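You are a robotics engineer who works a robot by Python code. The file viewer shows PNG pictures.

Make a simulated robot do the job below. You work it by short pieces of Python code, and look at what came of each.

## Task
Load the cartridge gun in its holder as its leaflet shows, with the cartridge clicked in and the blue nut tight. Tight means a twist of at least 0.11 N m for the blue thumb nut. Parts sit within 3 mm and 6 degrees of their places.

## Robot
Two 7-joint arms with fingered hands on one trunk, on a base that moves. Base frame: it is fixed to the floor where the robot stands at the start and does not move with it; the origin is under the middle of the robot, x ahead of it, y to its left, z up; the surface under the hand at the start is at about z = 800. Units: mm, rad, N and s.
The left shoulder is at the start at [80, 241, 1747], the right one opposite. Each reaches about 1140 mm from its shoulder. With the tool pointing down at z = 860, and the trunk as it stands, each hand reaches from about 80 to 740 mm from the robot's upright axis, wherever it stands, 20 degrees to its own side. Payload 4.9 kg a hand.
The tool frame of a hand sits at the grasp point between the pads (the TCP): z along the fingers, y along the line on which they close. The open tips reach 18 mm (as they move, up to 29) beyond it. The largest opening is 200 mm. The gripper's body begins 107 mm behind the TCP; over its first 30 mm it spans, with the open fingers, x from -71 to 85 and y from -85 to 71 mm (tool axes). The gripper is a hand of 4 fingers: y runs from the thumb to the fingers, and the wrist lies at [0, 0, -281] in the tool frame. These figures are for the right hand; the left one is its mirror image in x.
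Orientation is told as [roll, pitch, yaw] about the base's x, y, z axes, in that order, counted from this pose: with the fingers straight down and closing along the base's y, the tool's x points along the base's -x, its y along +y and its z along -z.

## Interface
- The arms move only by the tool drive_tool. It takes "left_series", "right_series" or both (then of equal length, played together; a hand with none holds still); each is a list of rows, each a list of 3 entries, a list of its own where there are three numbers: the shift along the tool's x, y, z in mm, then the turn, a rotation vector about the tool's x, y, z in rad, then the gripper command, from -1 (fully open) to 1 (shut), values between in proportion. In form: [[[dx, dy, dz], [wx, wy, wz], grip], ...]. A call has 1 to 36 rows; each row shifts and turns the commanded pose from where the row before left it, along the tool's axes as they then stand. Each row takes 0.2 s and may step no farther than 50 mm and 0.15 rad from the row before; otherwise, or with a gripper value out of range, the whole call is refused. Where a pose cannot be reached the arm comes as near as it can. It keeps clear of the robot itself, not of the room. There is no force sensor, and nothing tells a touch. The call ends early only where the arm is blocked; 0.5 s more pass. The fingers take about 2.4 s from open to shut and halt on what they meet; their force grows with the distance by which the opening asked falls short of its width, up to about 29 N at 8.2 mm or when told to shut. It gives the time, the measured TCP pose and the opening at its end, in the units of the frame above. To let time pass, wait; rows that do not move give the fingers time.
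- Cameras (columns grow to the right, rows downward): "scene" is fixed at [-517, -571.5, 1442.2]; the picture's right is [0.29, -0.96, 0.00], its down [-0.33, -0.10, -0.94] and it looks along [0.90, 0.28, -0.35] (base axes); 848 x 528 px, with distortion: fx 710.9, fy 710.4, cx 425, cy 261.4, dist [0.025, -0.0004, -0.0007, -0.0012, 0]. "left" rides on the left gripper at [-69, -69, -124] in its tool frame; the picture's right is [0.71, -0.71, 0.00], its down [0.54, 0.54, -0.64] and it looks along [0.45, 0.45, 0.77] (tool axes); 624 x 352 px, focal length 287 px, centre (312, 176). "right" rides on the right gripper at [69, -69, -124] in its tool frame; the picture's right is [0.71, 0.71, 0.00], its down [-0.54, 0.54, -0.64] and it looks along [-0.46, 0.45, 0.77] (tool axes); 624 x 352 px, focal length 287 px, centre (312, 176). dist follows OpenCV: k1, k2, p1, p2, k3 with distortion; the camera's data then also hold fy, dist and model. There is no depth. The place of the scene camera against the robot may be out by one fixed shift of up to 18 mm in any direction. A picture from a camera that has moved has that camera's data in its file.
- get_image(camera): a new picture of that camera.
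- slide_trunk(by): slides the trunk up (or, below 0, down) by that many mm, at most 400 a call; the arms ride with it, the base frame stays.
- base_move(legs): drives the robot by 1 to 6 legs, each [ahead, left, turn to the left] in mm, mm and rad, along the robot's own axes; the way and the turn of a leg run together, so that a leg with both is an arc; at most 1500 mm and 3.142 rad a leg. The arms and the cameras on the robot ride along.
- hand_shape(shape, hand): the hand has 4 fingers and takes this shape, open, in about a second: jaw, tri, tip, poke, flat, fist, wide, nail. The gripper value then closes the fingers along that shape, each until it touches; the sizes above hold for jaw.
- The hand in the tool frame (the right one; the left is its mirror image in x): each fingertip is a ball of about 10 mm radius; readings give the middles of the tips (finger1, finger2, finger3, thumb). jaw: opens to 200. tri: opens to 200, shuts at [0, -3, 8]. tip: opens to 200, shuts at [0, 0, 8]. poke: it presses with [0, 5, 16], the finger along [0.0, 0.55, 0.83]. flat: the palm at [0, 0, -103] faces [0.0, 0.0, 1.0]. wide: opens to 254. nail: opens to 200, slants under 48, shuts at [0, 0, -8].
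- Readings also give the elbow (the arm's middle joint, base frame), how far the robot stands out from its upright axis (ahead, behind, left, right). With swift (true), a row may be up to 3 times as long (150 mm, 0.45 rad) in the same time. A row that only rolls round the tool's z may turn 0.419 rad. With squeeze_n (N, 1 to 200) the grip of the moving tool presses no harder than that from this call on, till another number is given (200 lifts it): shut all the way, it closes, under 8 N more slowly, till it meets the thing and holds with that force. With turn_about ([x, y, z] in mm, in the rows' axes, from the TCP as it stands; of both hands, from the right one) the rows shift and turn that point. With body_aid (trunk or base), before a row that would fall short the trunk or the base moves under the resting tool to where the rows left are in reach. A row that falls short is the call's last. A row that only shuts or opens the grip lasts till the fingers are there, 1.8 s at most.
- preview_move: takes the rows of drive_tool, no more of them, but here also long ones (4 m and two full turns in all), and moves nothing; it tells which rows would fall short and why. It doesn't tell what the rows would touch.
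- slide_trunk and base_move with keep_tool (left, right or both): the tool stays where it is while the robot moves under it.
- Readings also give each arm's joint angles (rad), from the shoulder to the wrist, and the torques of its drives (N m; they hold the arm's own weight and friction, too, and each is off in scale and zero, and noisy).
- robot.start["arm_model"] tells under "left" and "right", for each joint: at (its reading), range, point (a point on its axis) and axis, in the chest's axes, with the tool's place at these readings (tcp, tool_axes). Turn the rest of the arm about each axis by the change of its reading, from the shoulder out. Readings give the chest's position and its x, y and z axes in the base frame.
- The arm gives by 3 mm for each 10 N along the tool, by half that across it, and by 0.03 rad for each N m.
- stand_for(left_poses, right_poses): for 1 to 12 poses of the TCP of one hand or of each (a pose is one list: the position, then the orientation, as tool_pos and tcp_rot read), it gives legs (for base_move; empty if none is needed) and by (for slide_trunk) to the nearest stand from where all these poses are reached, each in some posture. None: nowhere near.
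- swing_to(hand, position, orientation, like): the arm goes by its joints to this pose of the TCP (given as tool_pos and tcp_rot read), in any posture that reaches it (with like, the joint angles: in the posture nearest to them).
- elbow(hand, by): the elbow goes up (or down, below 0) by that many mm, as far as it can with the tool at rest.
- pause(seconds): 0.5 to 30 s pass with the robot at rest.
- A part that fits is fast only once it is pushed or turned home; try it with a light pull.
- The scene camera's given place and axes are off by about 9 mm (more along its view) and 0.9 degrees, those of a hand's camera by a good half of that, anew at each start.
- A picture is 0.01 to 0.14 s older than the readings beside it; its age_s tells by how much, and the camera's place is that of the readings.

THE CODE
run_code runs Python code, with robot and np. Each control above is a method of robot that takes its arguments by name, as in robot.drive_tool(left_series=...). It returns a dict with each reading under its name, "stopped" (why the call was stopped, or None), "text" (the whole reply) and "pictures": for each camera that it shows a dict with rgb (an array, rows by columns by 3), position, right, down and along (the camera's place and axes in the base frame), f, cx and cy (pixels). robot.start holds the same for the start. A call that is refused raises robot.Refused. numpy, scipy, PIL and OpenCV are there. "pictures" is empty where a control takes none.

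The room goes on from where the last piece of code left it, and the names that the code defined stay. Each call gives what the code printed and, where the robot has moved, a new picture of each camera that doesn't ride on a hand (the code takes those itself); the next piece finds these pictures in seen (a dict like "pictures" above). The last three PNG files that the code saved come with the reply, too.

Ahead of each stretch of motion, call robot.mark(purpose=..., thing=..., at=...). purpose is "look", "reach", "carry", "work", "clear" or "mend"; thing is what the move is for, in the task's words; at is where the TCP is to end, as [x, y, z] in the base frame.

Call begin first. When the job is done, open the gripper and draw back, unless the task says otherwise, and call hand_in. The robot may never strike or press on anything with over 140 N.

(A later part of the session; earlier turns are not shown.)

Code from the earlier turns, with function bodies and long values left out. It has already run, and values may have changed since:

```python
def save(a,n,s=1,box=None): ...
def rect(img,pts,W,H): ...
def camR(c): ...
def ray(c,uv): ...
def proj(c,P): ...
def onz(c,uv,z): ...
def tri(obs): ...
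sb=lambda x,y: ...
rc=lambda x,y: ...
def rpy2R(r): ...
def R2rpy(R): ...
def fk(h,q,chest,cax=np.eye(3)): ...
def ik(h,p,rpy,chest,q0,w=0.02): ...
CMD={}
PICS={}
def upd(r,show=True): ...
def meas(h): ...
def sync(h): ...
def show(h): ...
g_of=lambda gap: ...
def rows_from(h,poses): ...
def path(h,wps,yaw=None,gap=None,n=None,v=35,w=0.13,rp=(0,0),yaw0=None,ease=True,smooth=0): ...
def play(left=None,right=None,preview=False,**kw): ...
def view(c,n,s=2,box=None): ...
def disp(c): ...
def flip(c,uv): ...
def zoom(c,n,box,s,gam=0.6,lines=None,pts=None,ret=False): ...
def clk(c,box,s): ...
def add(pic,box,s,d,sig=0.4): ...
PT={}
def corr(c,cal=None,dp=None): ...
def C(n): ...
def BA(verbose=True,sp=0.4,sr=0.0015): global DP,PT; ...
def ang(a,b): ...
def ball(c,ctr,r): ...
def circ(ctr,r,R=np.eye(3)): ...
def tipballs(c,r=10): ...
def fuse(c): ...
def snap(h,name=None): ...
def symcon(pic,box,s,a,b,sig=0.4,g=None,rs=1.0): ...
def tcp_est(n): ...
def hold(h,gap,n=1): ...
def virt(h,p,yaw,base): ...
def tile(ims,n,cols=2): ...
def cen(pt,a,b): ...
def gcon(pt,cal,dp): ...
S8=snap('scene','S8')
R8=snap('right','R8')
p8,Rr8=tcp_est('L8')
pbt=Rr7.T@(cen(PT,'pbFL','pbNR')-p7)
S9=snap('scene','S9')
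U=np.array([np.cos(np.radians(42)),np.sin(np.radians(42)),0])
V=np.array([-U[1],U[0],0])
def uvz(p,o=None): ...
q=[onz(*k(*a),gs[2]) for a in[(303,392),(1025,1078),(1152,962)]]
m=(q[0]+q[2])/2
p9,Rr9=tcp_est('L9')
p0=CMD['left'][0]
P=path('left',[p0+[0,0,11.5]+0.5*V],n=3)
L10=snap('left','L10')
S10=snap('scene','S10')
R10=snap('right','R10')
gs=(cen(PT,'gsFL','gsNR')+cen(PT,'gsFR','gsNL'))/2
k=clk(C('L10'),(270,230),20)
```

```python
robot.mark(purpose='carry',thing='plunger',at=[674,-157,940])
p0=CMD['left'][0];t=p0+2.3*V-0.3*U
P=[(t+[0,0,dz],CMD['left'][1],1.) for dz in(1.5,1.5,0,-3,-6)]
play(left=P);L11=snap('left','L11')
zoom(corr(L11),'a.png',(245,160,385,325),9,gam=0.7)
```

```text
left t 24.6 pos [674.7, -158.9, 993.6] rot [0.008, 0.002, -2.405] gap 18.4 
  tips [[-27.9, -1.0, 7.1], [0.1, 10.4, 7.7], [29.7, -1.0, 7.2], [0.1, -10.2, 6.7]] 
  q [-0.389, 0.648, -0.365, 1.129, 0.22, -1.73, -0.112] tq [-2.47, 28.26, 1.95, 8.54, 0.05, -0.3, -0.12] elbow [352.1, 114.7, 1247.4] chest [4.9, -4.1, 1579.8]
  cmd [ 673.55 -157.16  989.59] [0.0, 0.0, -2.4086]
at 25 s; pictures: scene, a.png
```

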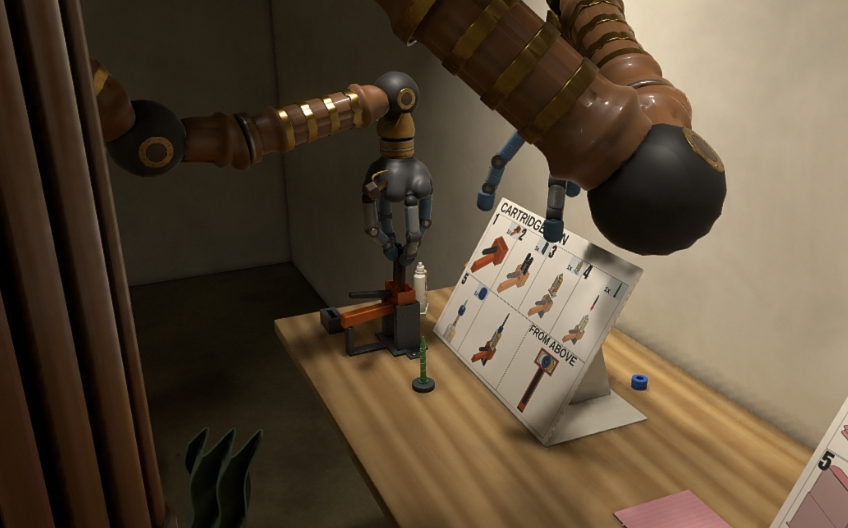

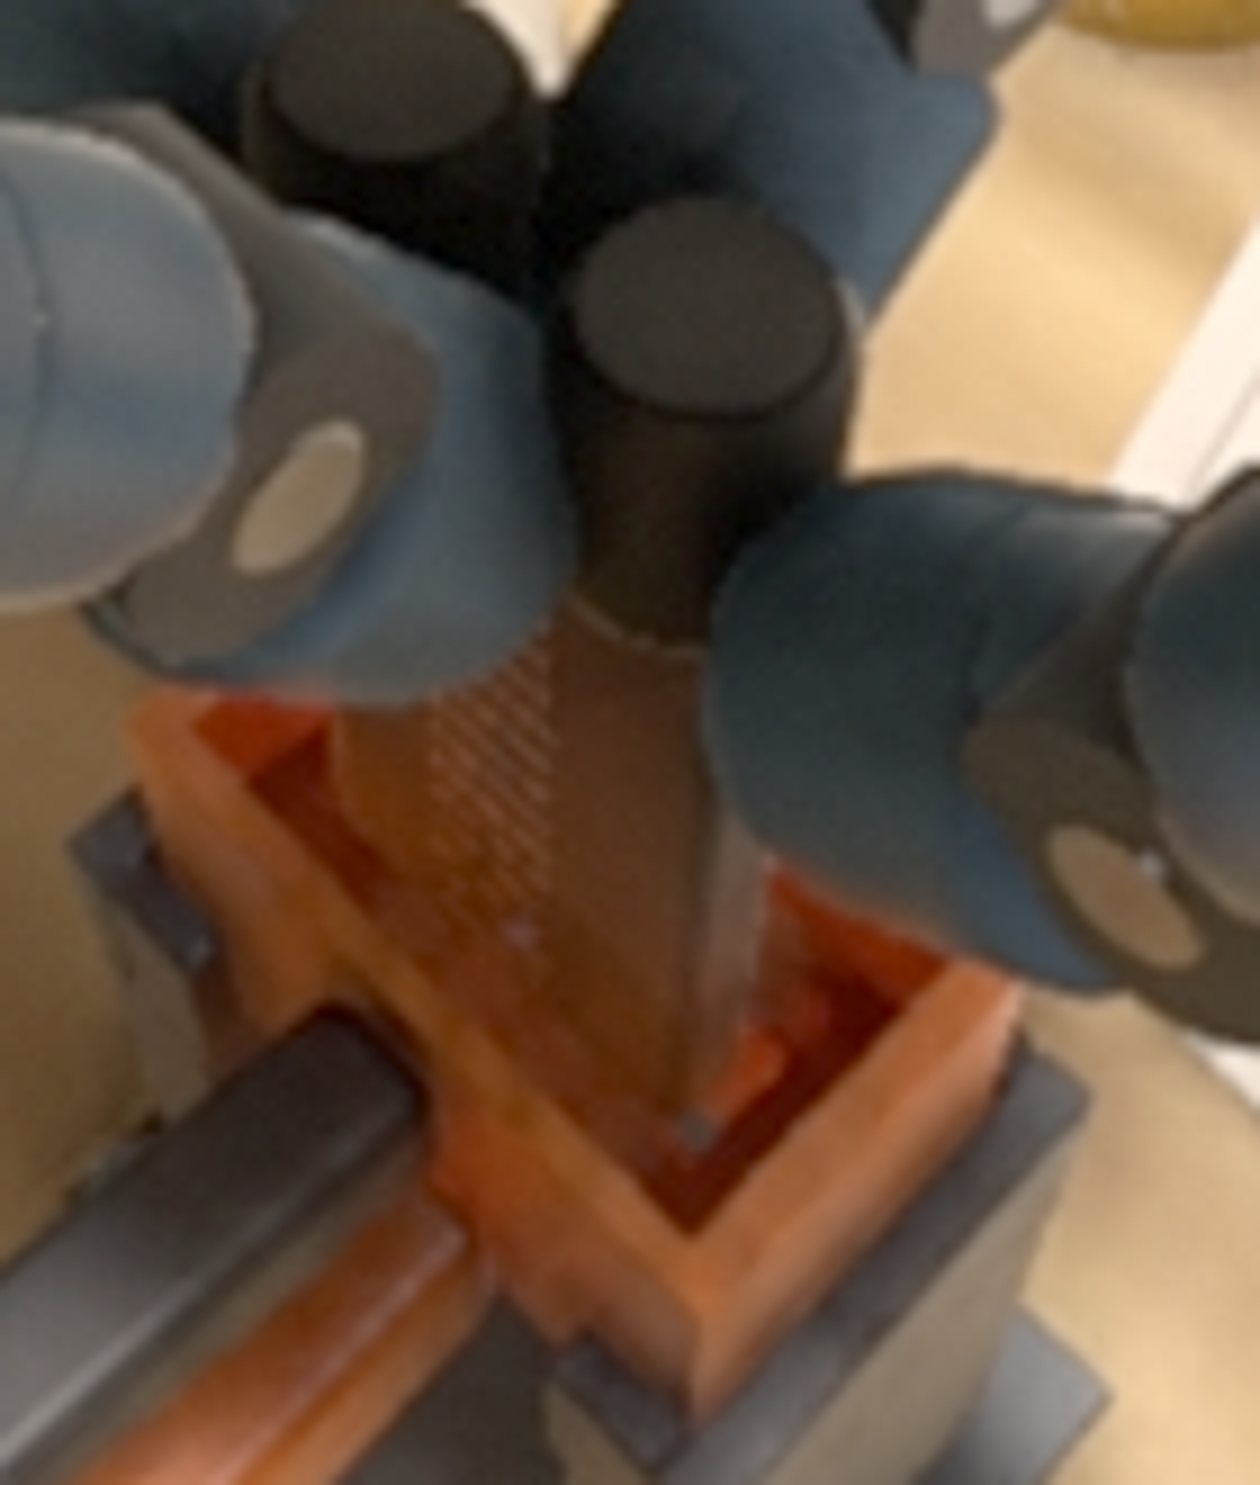

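```python
add('L11',(245,160),9,dict(gunFL=(125,728),gunNL=(700,1312),gunNR=(1025,978),inFL=(190,728),inNL=(692,1240),inNR=(955,962)),0.45)
BA(verbose=['gs'],sp=0.7,sr=0.002)
gs=(cen(PT,'gsFL','gsNR')+cen(PT,'gsFR','gsNL'))/2
SL=[PT[k] for k in('gsNL','gsNR','gsFR','gsFL','gsNL')]
zoom(C('L11'),'a.png',(270,230,345,300),20,gam=0.55,lines=[SL])
for n in('L7','L8','L9','L10','L11'):print(n,uvz(tcp_est(n)[0]),np.round(R2rpy(tcp_est(n)[1]),4).tolist(),uvz(PICS[n]['cmd'][0]))
R11=snap('right','R11');S11=snap('scene','S11')
tile([zoom(x,None,(260,80,300,135),10,gam=0.6,ret=True) for x in(R8,R10,R11)],'b.png',3)
tile([zoom(x,None,(380,240,420,305),10,gam=0.6,ret=True) for x in(S8,S9,S10,S11)],'c.png',4)
```

```text
cost 61.85965292965554 451
left [-4.79  0.89  7.82] [-0.21  0.45  0.55] sd [0.42 1.31 1.55] [0.16 0.13 0.09]
right [-1.54  1.46 -4.45] [-0.03  0.39 -0.11] sd [0.63 2.17 1.62] [0.19 0.16 0.18]
scene [7.33 0.34 9.99] [-0.15 -0.16  0.79] sd [3.87 4.41 4.68] [0.18 0.17 0.22]
gsFL [ 685.64 -139.89  902.66] sd [0.72 0.43 2.09]
gsFR [ 692.31 -147.72  902.65] sd [0.74 0.46 2.09]
gsNL [ 654.81 -167.58  902.66] sd [0.68 0.45 2.09]
gsNR [ 661.52 -175.28  902.66] sd [0.68 0.48 2.09]
  resid L7 gunNL [0.1  0.88]
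L7 [ 51.61  37.32 141.9 ] [0.0027, -0.0004, -2.4043] [ 52.62  36.88 142.34]
L8 [-0.86 -1.05 96.94] [0.0033, 0.001, -2.4052] [ 0.39 -1.96 97.43]
L9 [ 0.   -3.83 90.27] [0.0097, 0.0046, -2.4049] [ 0.59 -2.45 81.43]
L10 [-0.63 -2.22 91.73] [0.0041, 0.0007, -2.4057] [ 0.59 -1.95 92.93]
L11 [ 0.31 -0.98 90.65] [0.0076, 0.0017, -2.4053] [ 0.29  0.35 86.93]
at 25 s; pictures: a.png, b.png, c.png
```

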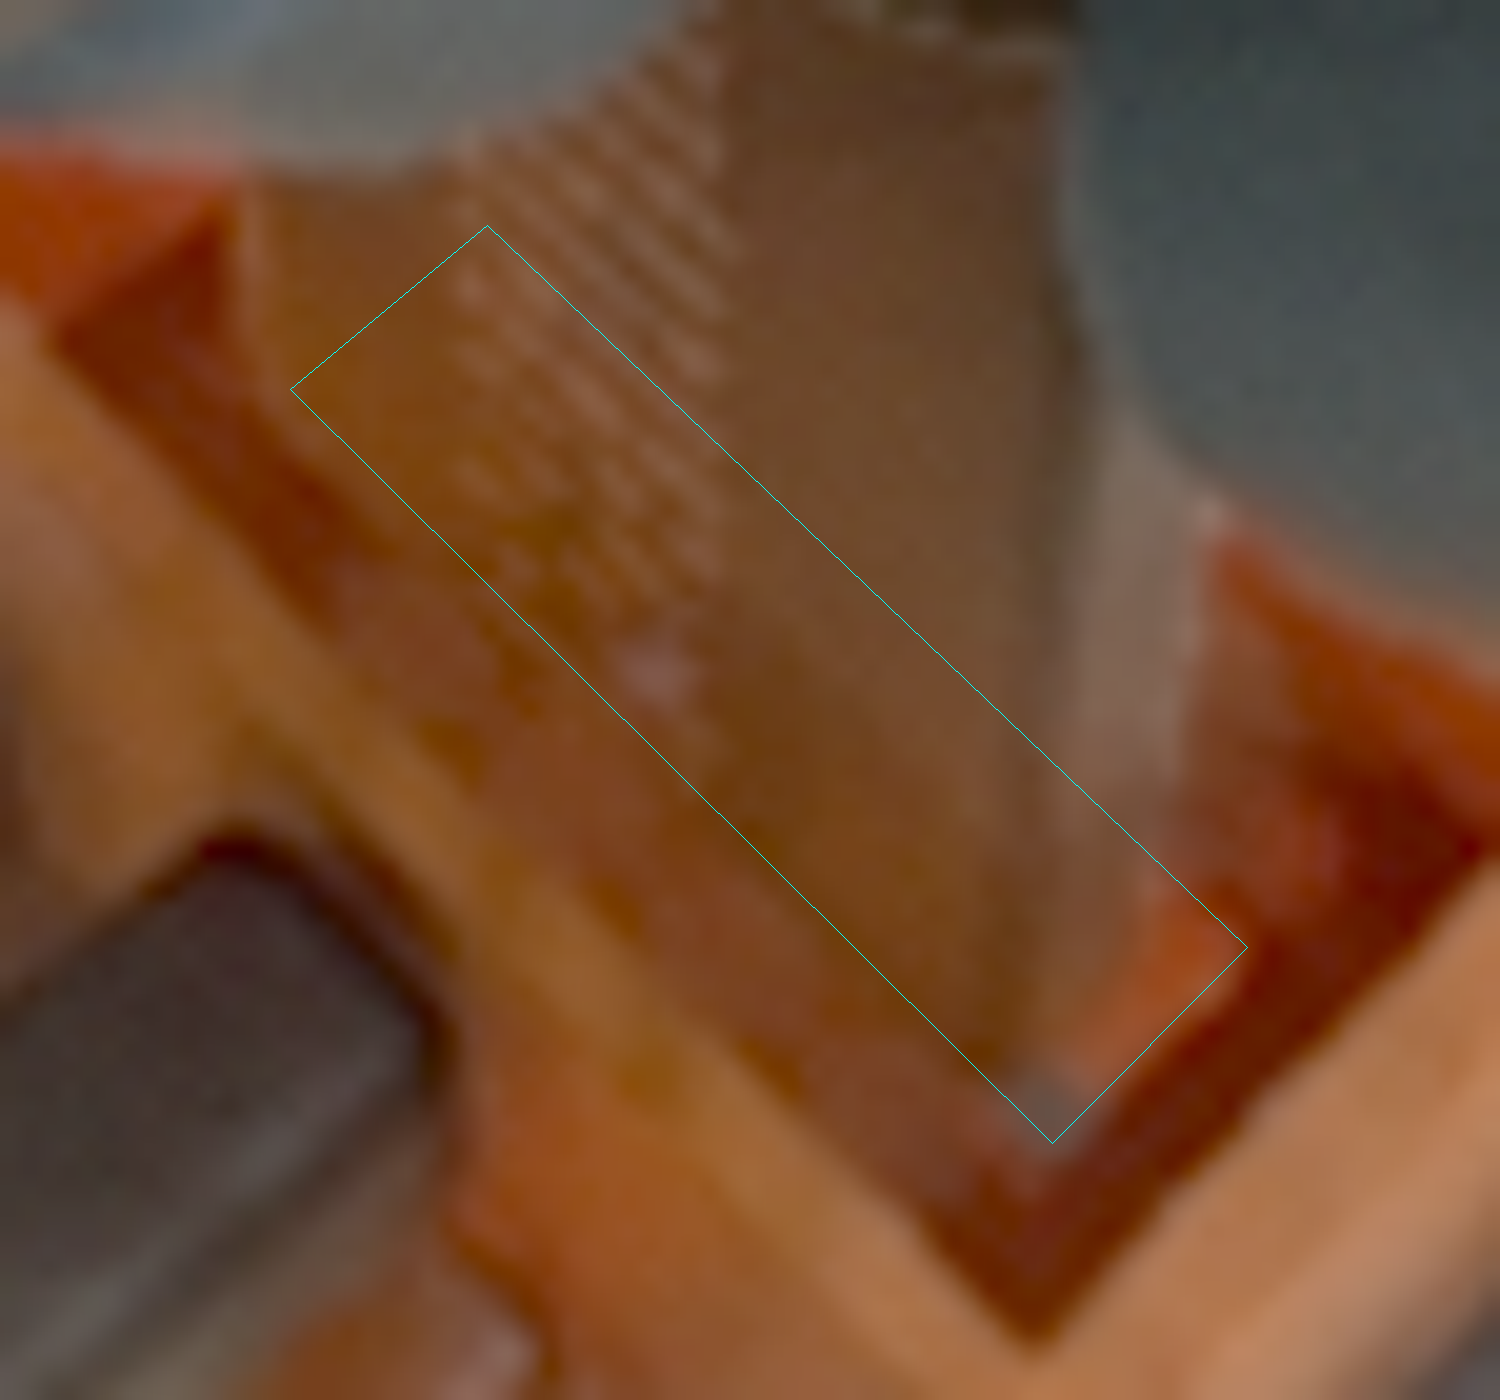

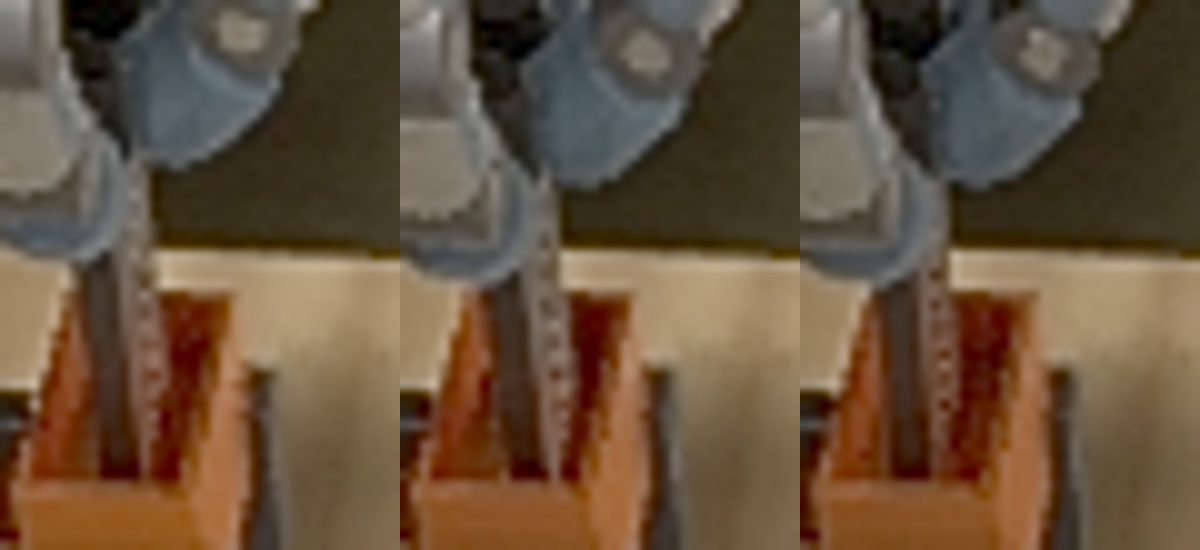

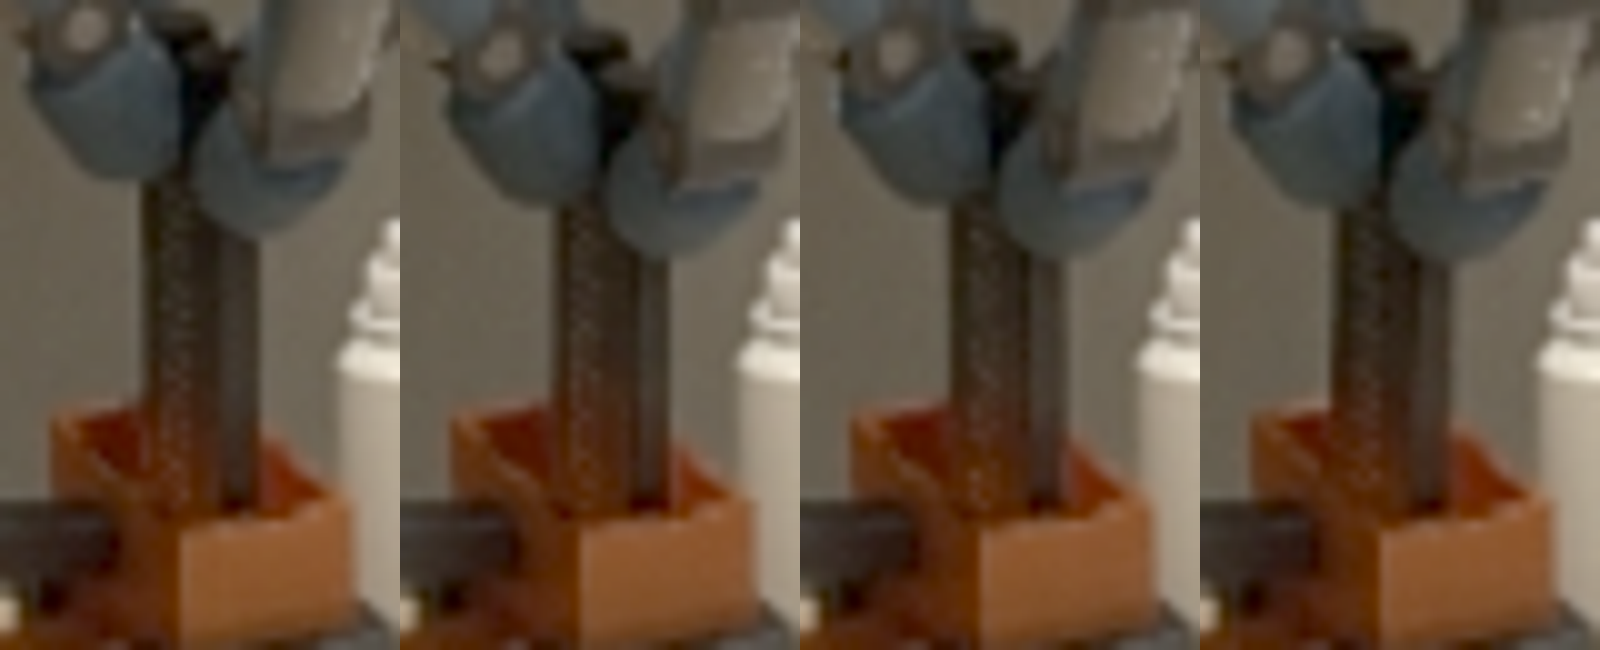

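```python
robot.mark(purpose='mend',thing='plunger',at=[673,-158,997])
p0=CMD['left'][0];t=p0-1.0*V-1.3*U;t[2]=998.0
P=[(x,CMD['left'][1],1.) for x in((p0+t)/2,t)]
play(left=P);L12=snap('left','L12')
zoom(corr(L12),'a.png',(245,160,385,325),9,gam=0.7)
zoom(corr(L12),'b.png',(270,230,345,300),20,gam=0.55)
```

```text
left t 25.4 pos [673.4, -158.9, 996.9] rot [0.005, 0.001, -2.407] gap 17.5 
  tips [[-27.9, -0.5, 8.3], [0.1, 10.4, 7.7], [29.7, -1.0, 7.2], [-0.6, -10.7, 6.8]] 
  q [-0.389, 0.648, -0.367, 1.141, 0.22, -1.742, -0.108] tq [-0.96, 35.07, 2.84, 12.36, -0.11, -0.16, -0.2] elbow [353.4, 112.7, 1245.7] chest [5.5, -4.1, 1579.9]
  cmd [ 673.25 -158.78  998.  ] [0.0, 0.0, -2.4086]
at 25 s; pictures: scene, a.png, b.png
```

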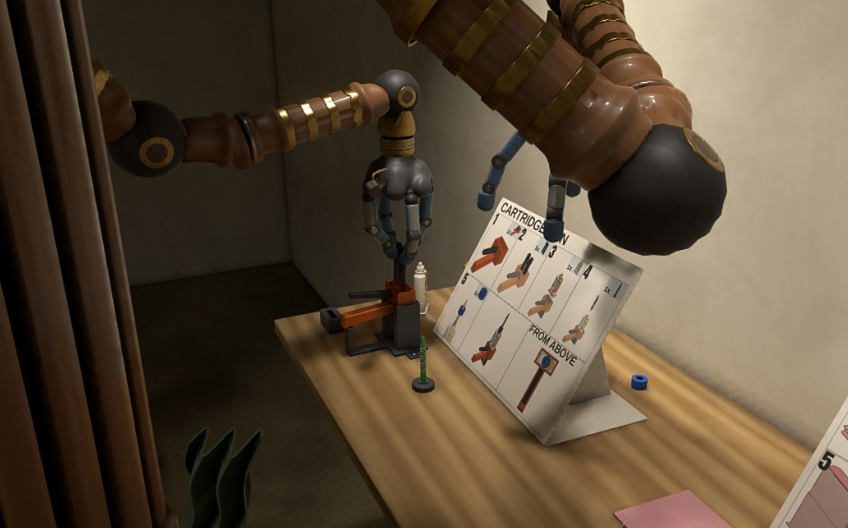

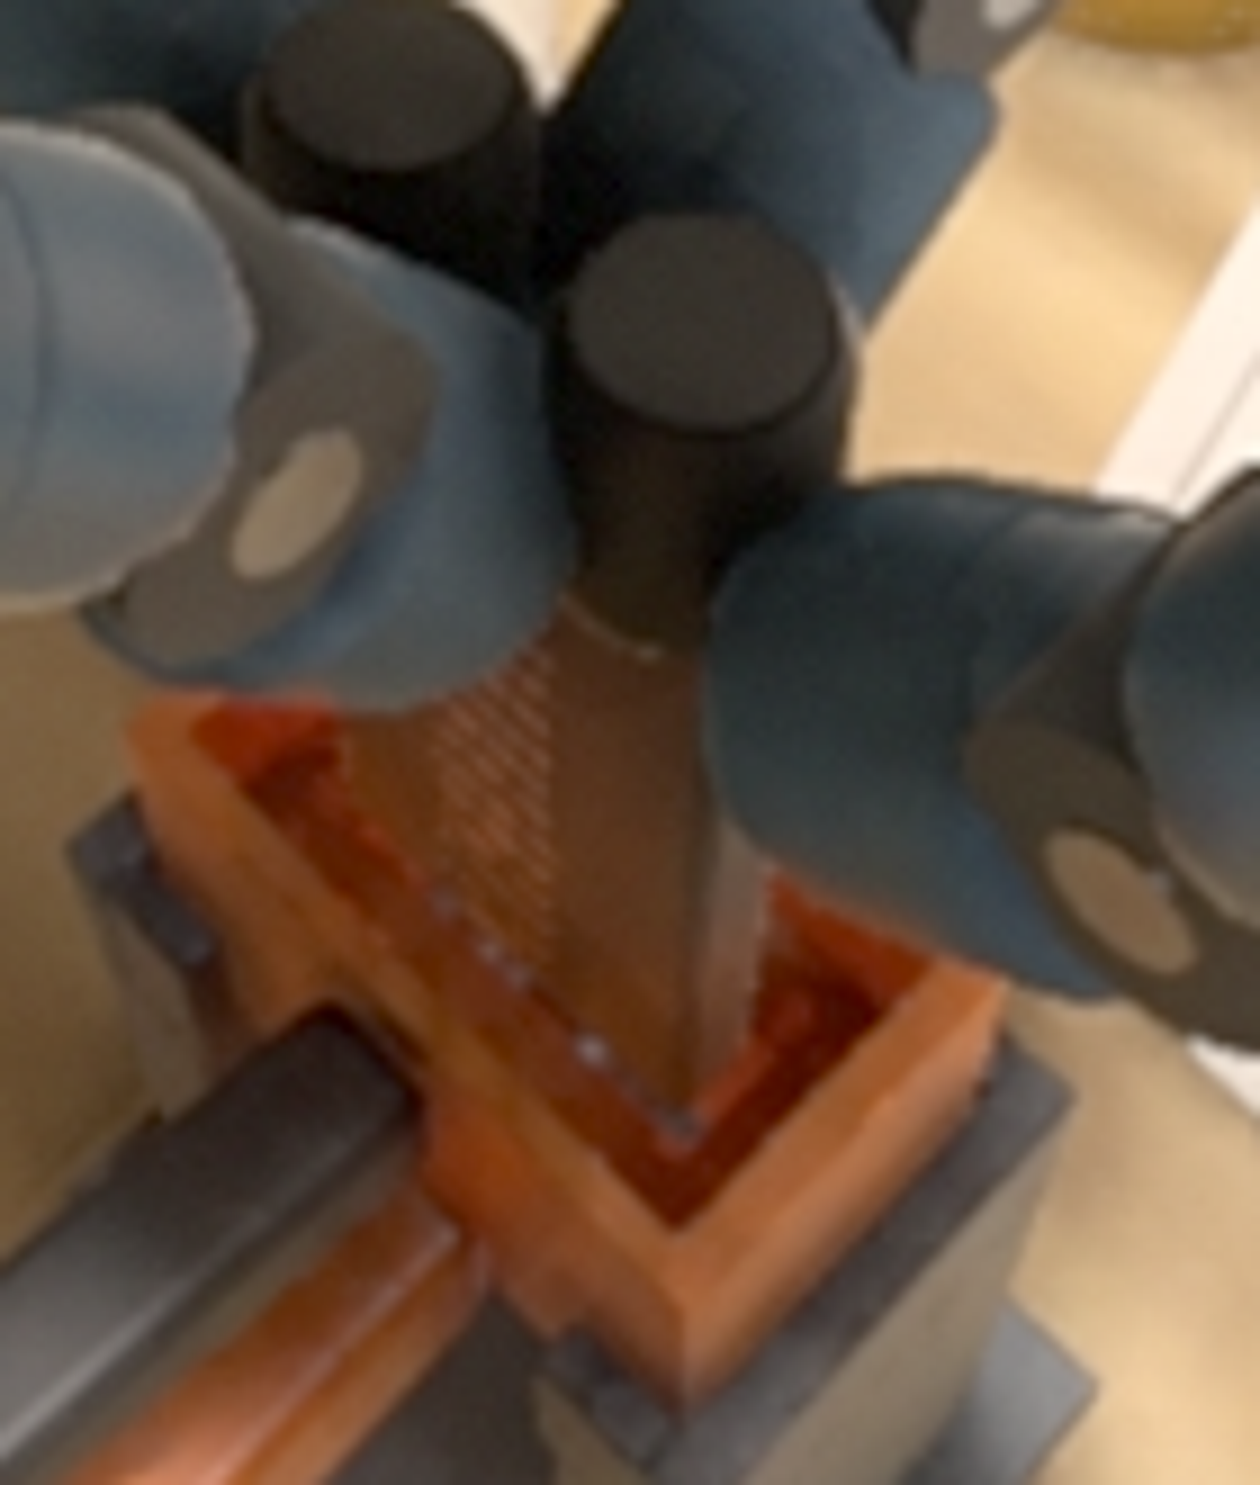

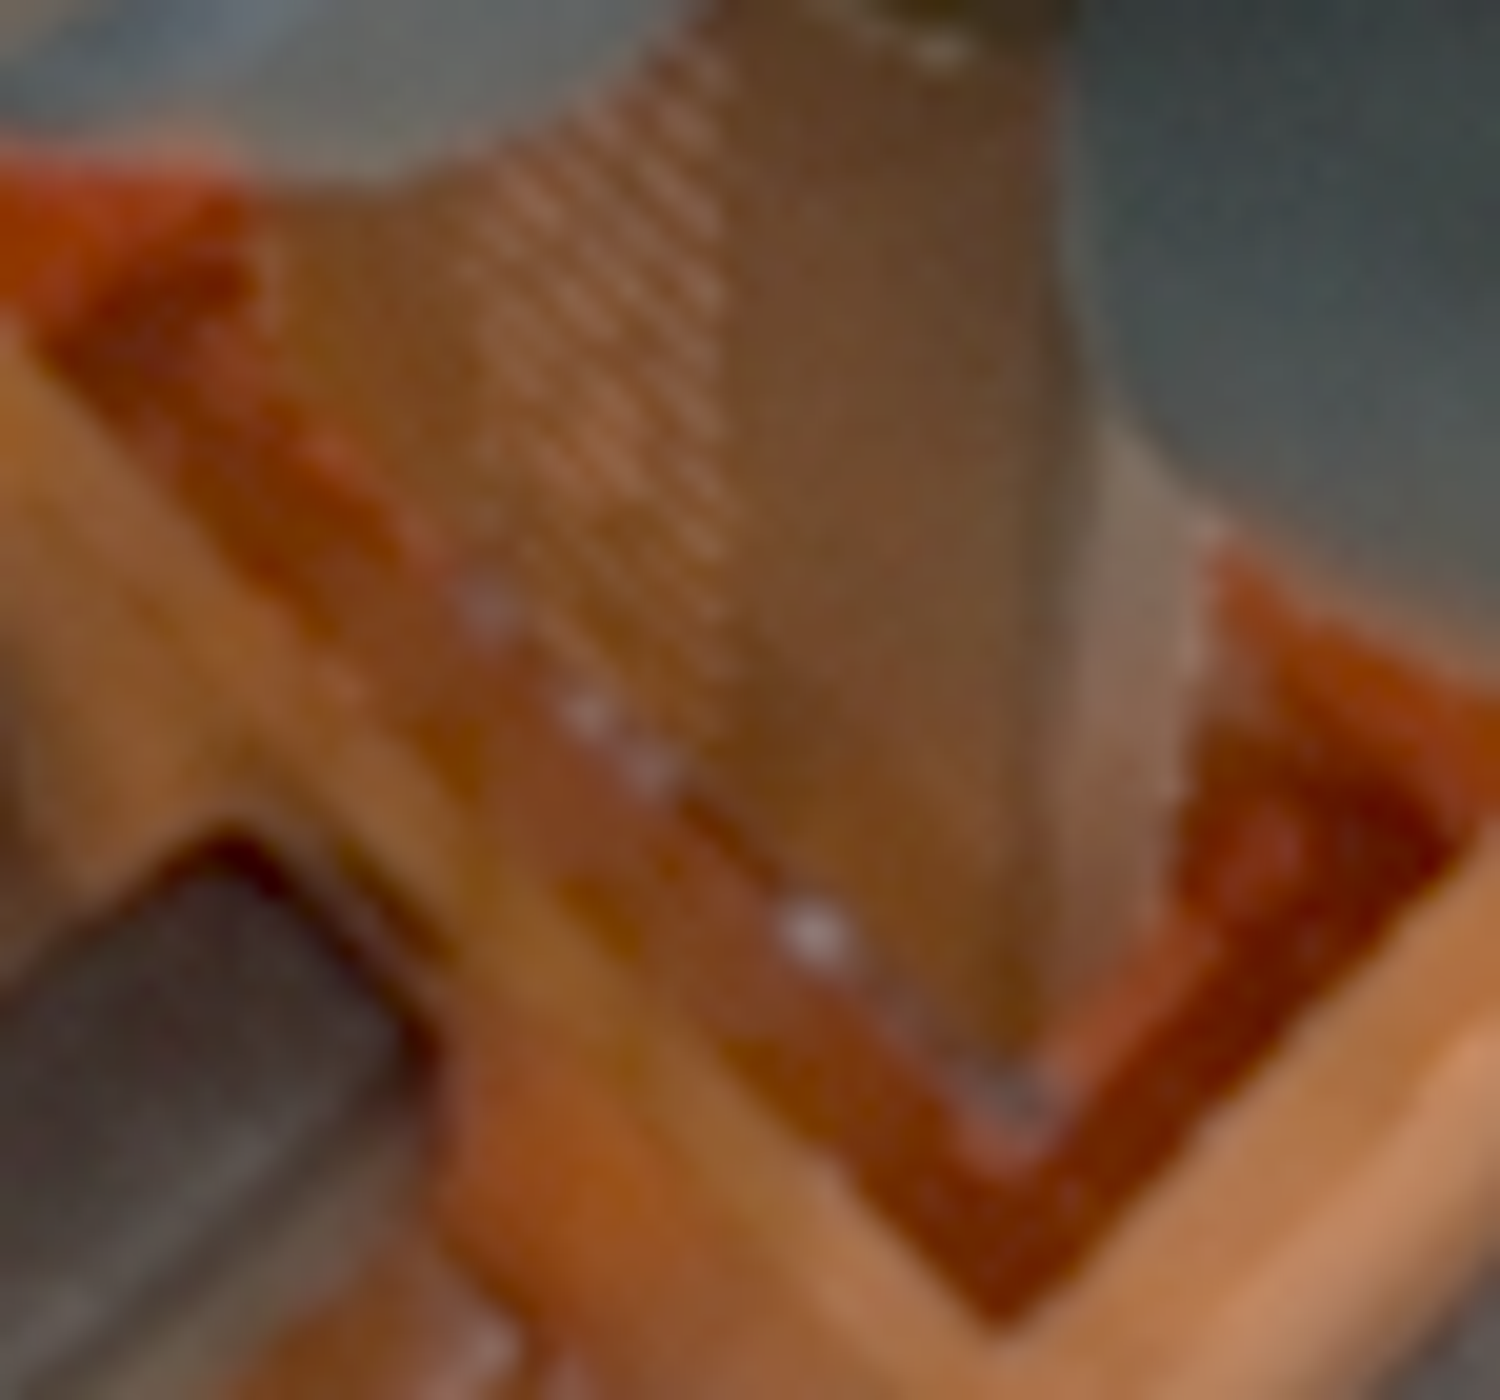

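```python
add('L12',(245,160),9,dict(gunFL=(122,730),gunNL=(683,1305),gunNR=(1005,978),inFL=(186,733),inNL=(675,1230),inNR=(938,962)),0.45)
BA(verbose=['gs'],sp=0.7,sr=0.002)
gs=(cen(PT,'gsFL','gsNR')+cen(PT,'gsFR','gsNL'))/2
k=clk(C('L12'),(270,230),20)
for dz in(1.5,3):
    q=[uvz(onz(*k(*a),gs[2]+dz)) for a in[(283,380),(1015,1072),(1145,955)]];print(dz,q,(q[0]+q[2])/2)
print('slot',[uvz(onz(*k(*a),gs[2])) for a in[(1005,1160),(1215,945)]])
k=clk(C('L11'),(270,230),20)
q=[uvz(onz(*k(*a),gs[2])) for a in[(265,400),(1000,1085),(1130,965)]];print('L11',q,(q[0]+q[2])/2)
for n in('L10','L11','L12'):print(n,uvz(tcp_est(n)[0]),np.round(R2rpy(tcp_est(n)[1]),4).tolist(),uvz(PICS[n]['cmd'][0]))
```

```text
cost 63.52795015360133 469
left [-4.78  0.94  7.83] [-0.2   0.45  0.55] sd [0.42 1.32 1.56] [0.16 0.13 0.09]
right [-1.57  1.6  -4.35] [-0.03  0.4  -0.11] sd [0.63 2.2  1.6 ] [0.19 0.15 0.18]
scene [ 7.22  0.16 10.36] [-0.16 -0.16  0.79] sd [3.87 4.41 4.66] [0.18 0.17 0.22]
gsFL [ 685.62 -139.8   902.8 ] sd [0.72 0.43 2.1 ]
gsFR [ 692.29 -147.62  902.8 ] sd [0.73 0.45 2.1 ]
gsNL [ 654.81 -167.48  902.81] sd [0.68 0.44 2.1 ]
gsNR [ 661.51 -175.17  902.81] sd [0.68 0.47 2.1 ]
  resid L7 gunNL [0.14 0.94]
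1.5 [array([20.33,  4.9 ,  1.5 ]), array([-19.24,   4.14,   1.5 ]), array([-19.66,  -2.37,   1.5 ])] [0.34 1.27 1.5 ]
3 [array([19.69,  5.3 ,  3.  ]), array([-19.6 ,   4.54,   3.  ]), array([-20.02,  -1.91,   3.  ])] [-0.16  1.7   3.  ]
slot [array([-20.83,   6.29,   0.  ]), array([-20.89,  -4.93,   0.  ])]
L11 [array([21.18,  6.08,  0.  ]), array([-17.82,   4.97,   0.  ]), array([-18.15,  -1.54,   0.  ])] [1.51 2.27 0.  ]
L10 [-0.61 -2.24 91.58] [0.0041, 0.0007, -2.4057] [ 0.53 -2.03 92.78]
L11 [ 0.33 -1.   90.51] [0.0076, 0.0017, -2.4054] [ 0.23  0.27 86.78]
L12 [-1.47 -0.84 94.03] [0.0046, 0.0012, -2.4058] [-1.07 -0.73 95.2 ]
at 25 s; pictures: none, as the robot has not moved
```

```python
robot.mark(purpose='carry',thing='plunger',at=[674,-159,940])
p0=CMD['left'][0];t=p0-1.3*V-0.3*U
P=[(t+[0,0,dz],CMD['left'][1],1.) for dz in(0,-1,-3,-6,-9)]
play(left=P);L13=snap('left','L13')
zoom(corr(L13),'a.png',(245,160,385,325),9,gam=0.7)
```

```text
left t 26.6 pos [672.7, -160.2, 987.5] rot [0.005, 0.001, -2.405] gap 17.6 
  tips [[-27.9, -0.5, 8.3], [0.1, 10.4, 7.7], [29.7, -1.0, 7.2], [-0.6, -10.7, 6.8]] 
  q [-0.394, 0.649, -0.367, 1.115, 0.22, -1.719, -0.11] tq [-1.57, 35.21, 2.82, 12.69, -0.19, -0.06, -0.13] elbow [350.2, 111.4, 1245.8] chest [5.4, -4.0, 1580.0]
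  cmd [ 673.9  -159.94  989.  ] [0.0, 0.0, -2.4086]
at 27 s; pictures: scene, a.png
```

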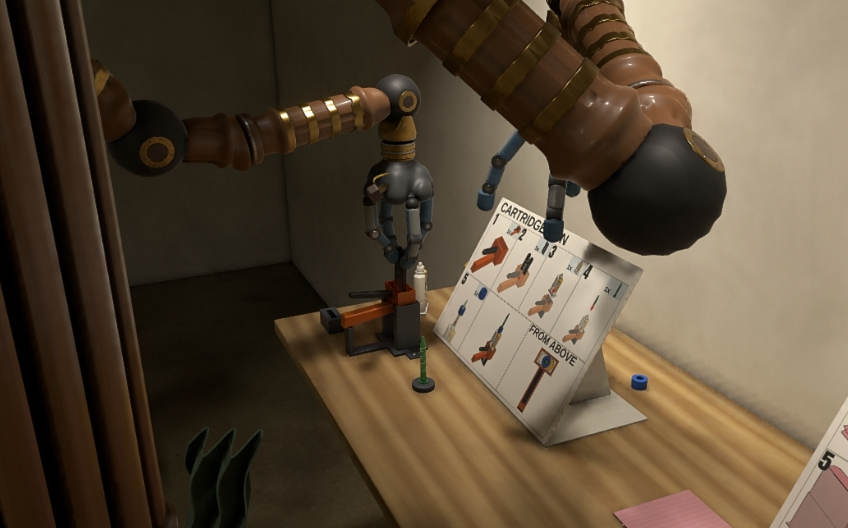

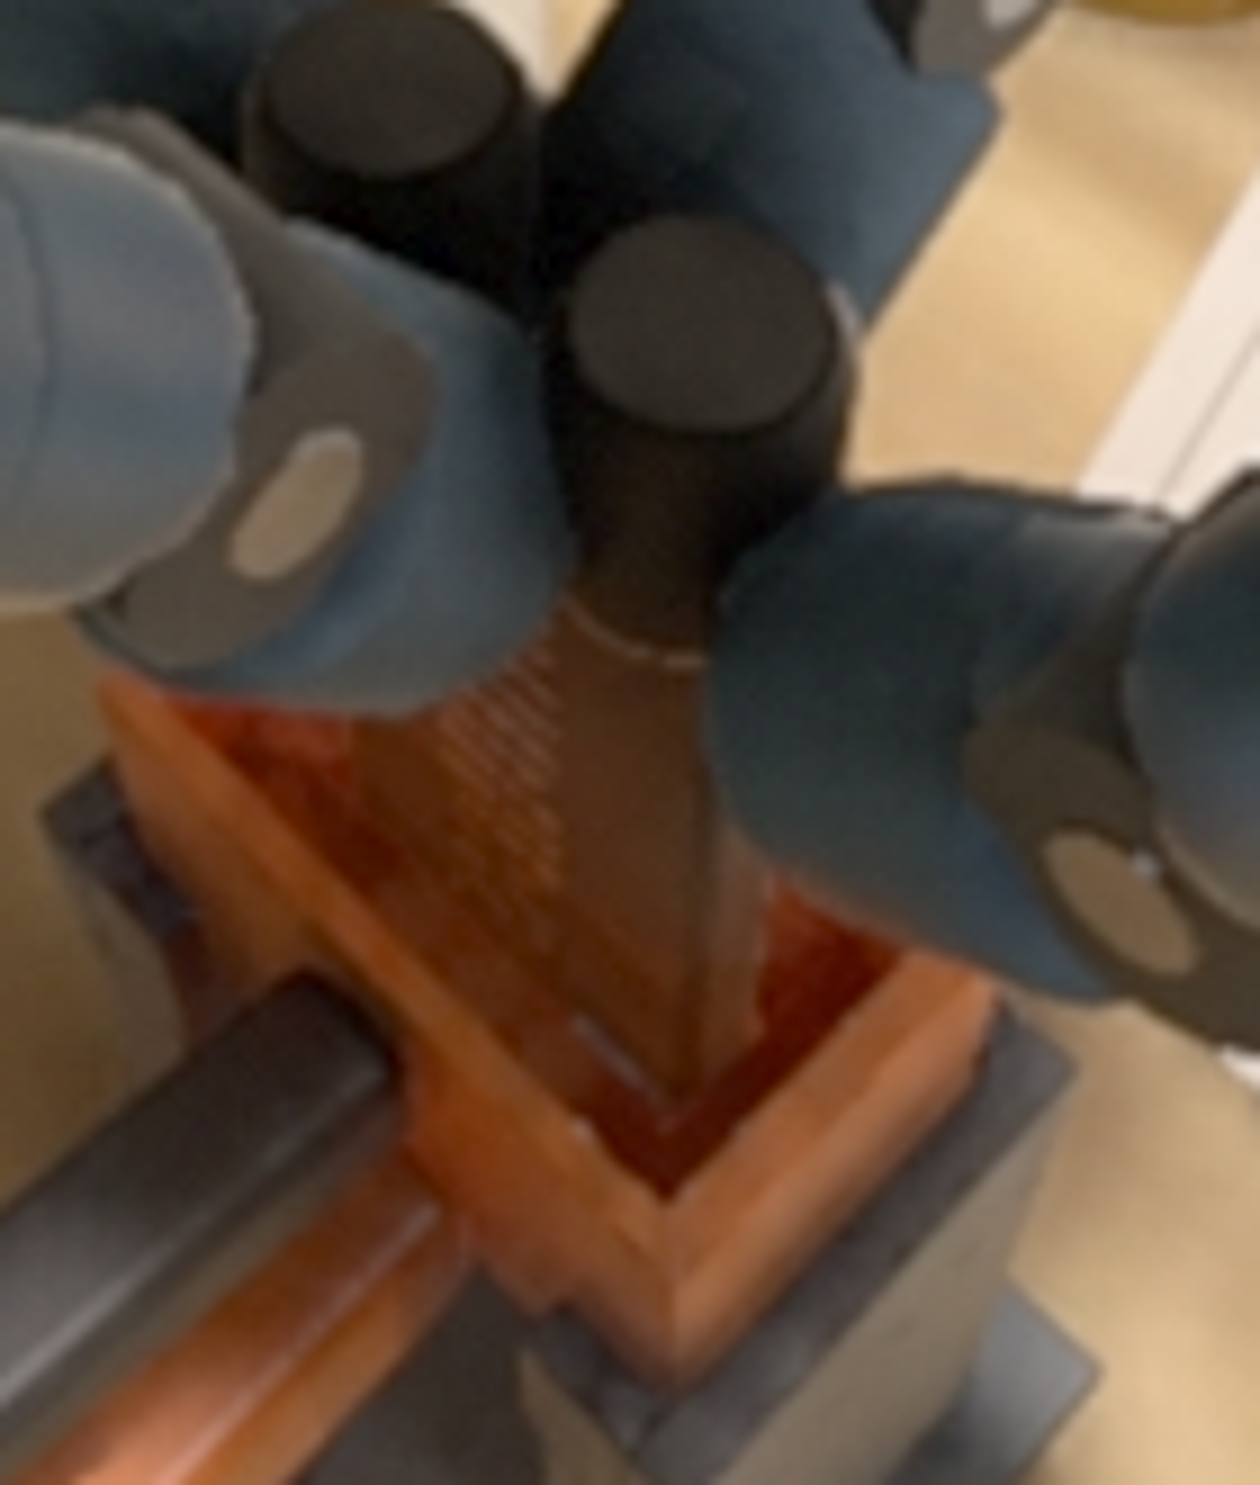

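```python
p0=CMD['left'][0];t=p0+1.2*V+1.0*U;t[2]=941
P=path('left',[t],n=7)
play(left=P);L14=snap('left','L14');S14=snap('scene','S14')
zoom(corr(L14),'a.png',(200,130,430,325),6,gam=0.7)
zoom(S14,'b.png',(340,230,450,370),9,gam=0.6)
```

```text
left t 28.3 pos [672.7, -158.0, 940.4] rot [0.005, -0.001, -2.407] gap 17.6 
  tips [[-27.9, -0.5, 8.3], [0.1, 10.4, 7.7], [29.7, -1.0, 7.2], [-0.6, -10.7, 6.8]] 
  q [-0.403, 0.642, -0.367, 1.011, 0.216, -1.611, -0.124] tq [-0.94, 34.1, 2.59, 12.43, -0.27, -0.07, -0.12] elbow [349.6, 110.0, 1245.7] chest [5.4, -4.1, 1580.0]
  cmd [ 673.84 -158.38  941.  ] [0.0, 0.0, -2.4086]
at 28 s; pictures: scene, a.png, b.png
```

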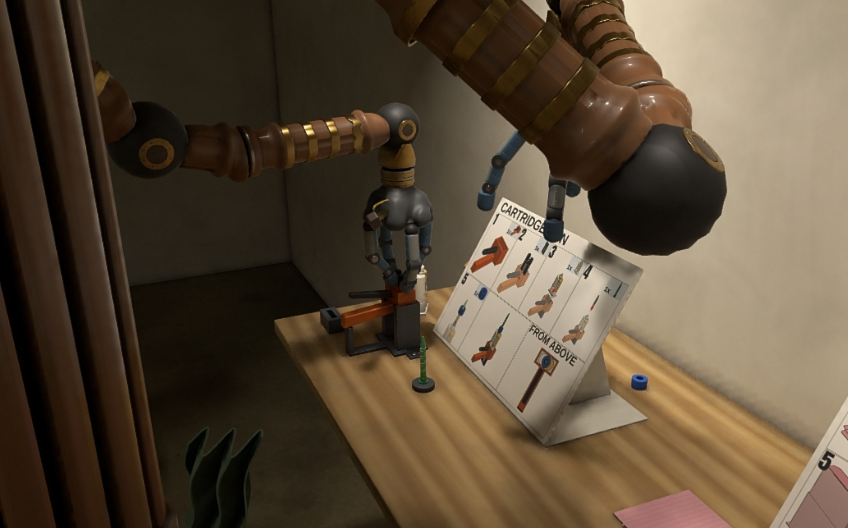

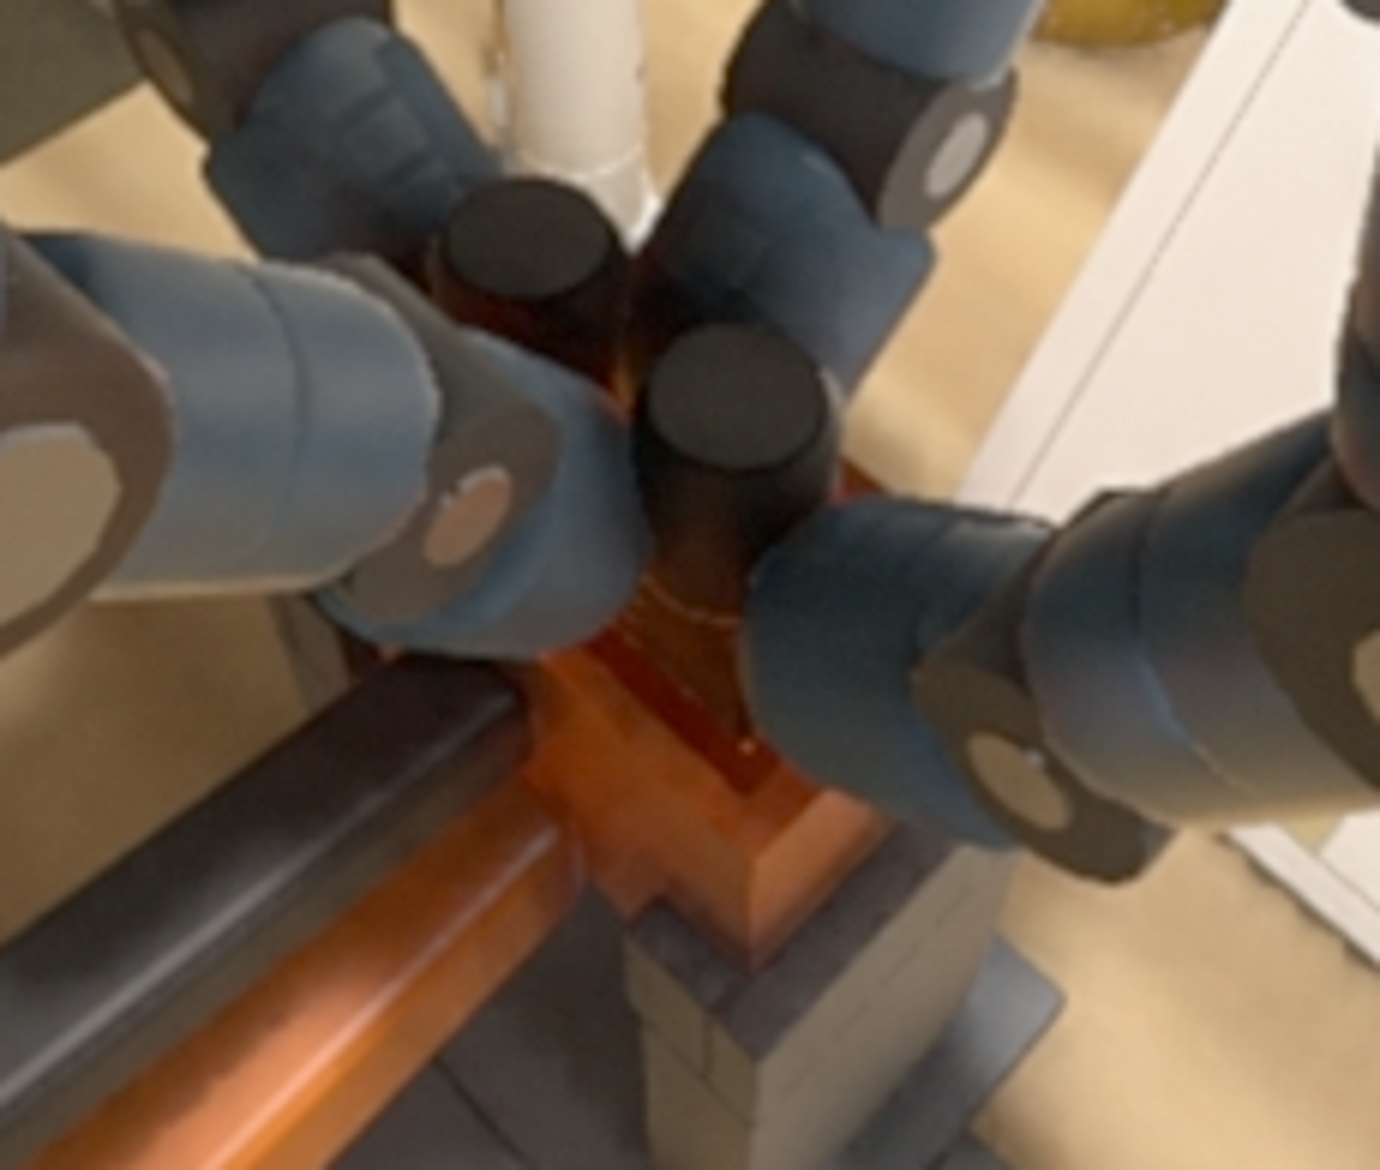

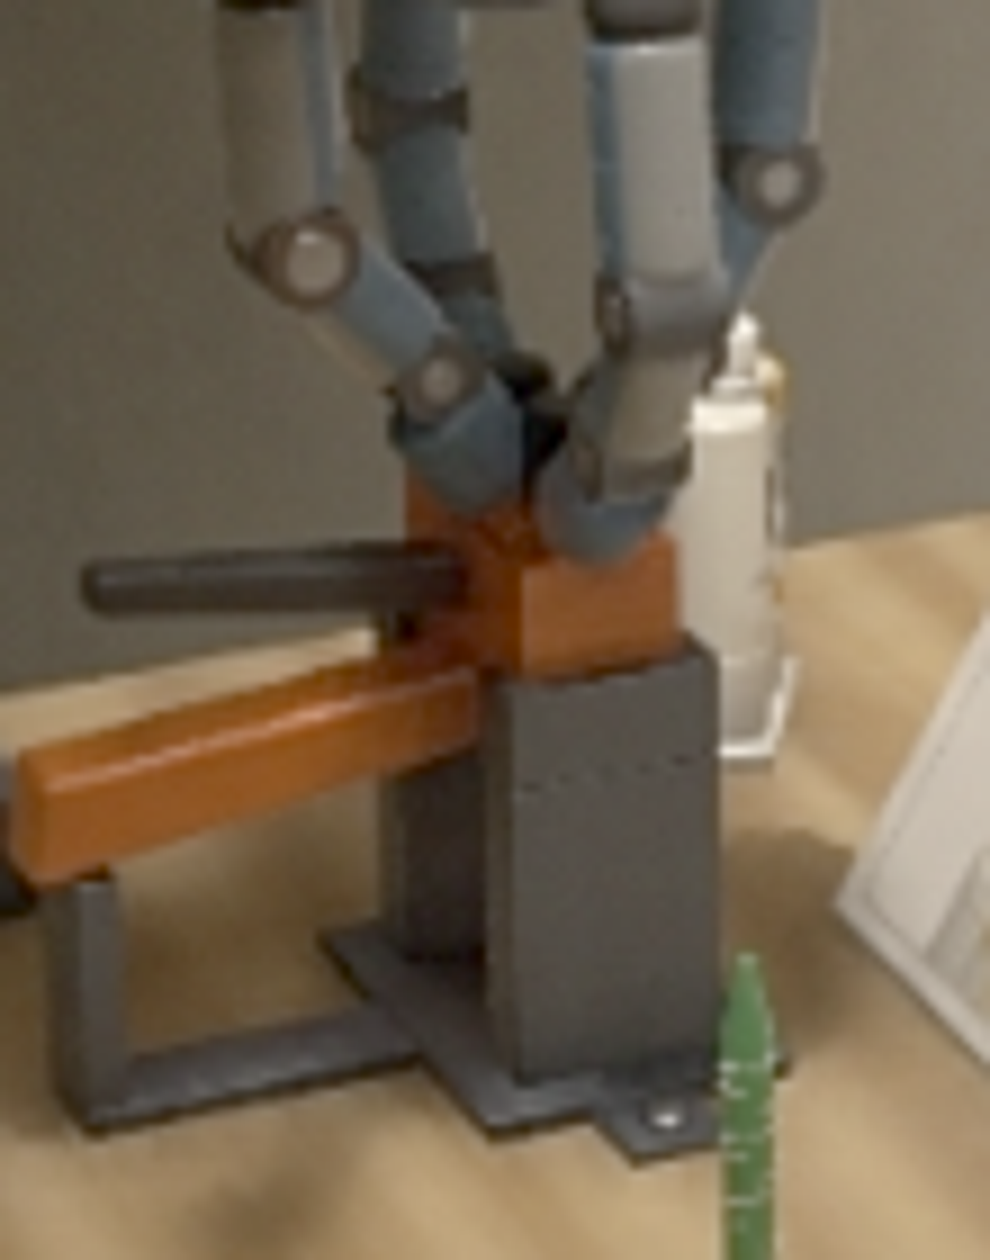

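```python
robot.mark(purpose='clear',thing='plunger',at=[650,75,1150])
play(left=hold('left',80));L15=snap('left','L15');S15=snap('scene','S15')
zoom(corr(L15),'a.png',(200,130,430,325),7,gam=0.7)
zoom(S15,'b.png',(340,230,450,370),9,gam=0.6)
```

```text
left t 30.6 pos [672.8, -157.9, 940.7] rot [0.005, 0.001, -2.405] gap 81.8 
  tips [[-50.0, -0.3, 8.4], [0.0, 49.8, 7.7], [50.8, -0.1, 8.0], [0.0, -49.7, 8.0]] 
  q [-0.403, 0.642, -0.367, 1.011, 0.216, -1.611, -0.122] tq [-1.51, 34.21, 2.59, 12.12, -0.15, -0.06, -0.15] elbow [349.6, 110.0, 1245.7] chest [5.3, -4.0, 1580.0]
  cmd [ 673.84 -158.38  941.  ] [0.0, 0.0, -2.4086]
at 31 s; pictures: scene, a.png, b.png
```

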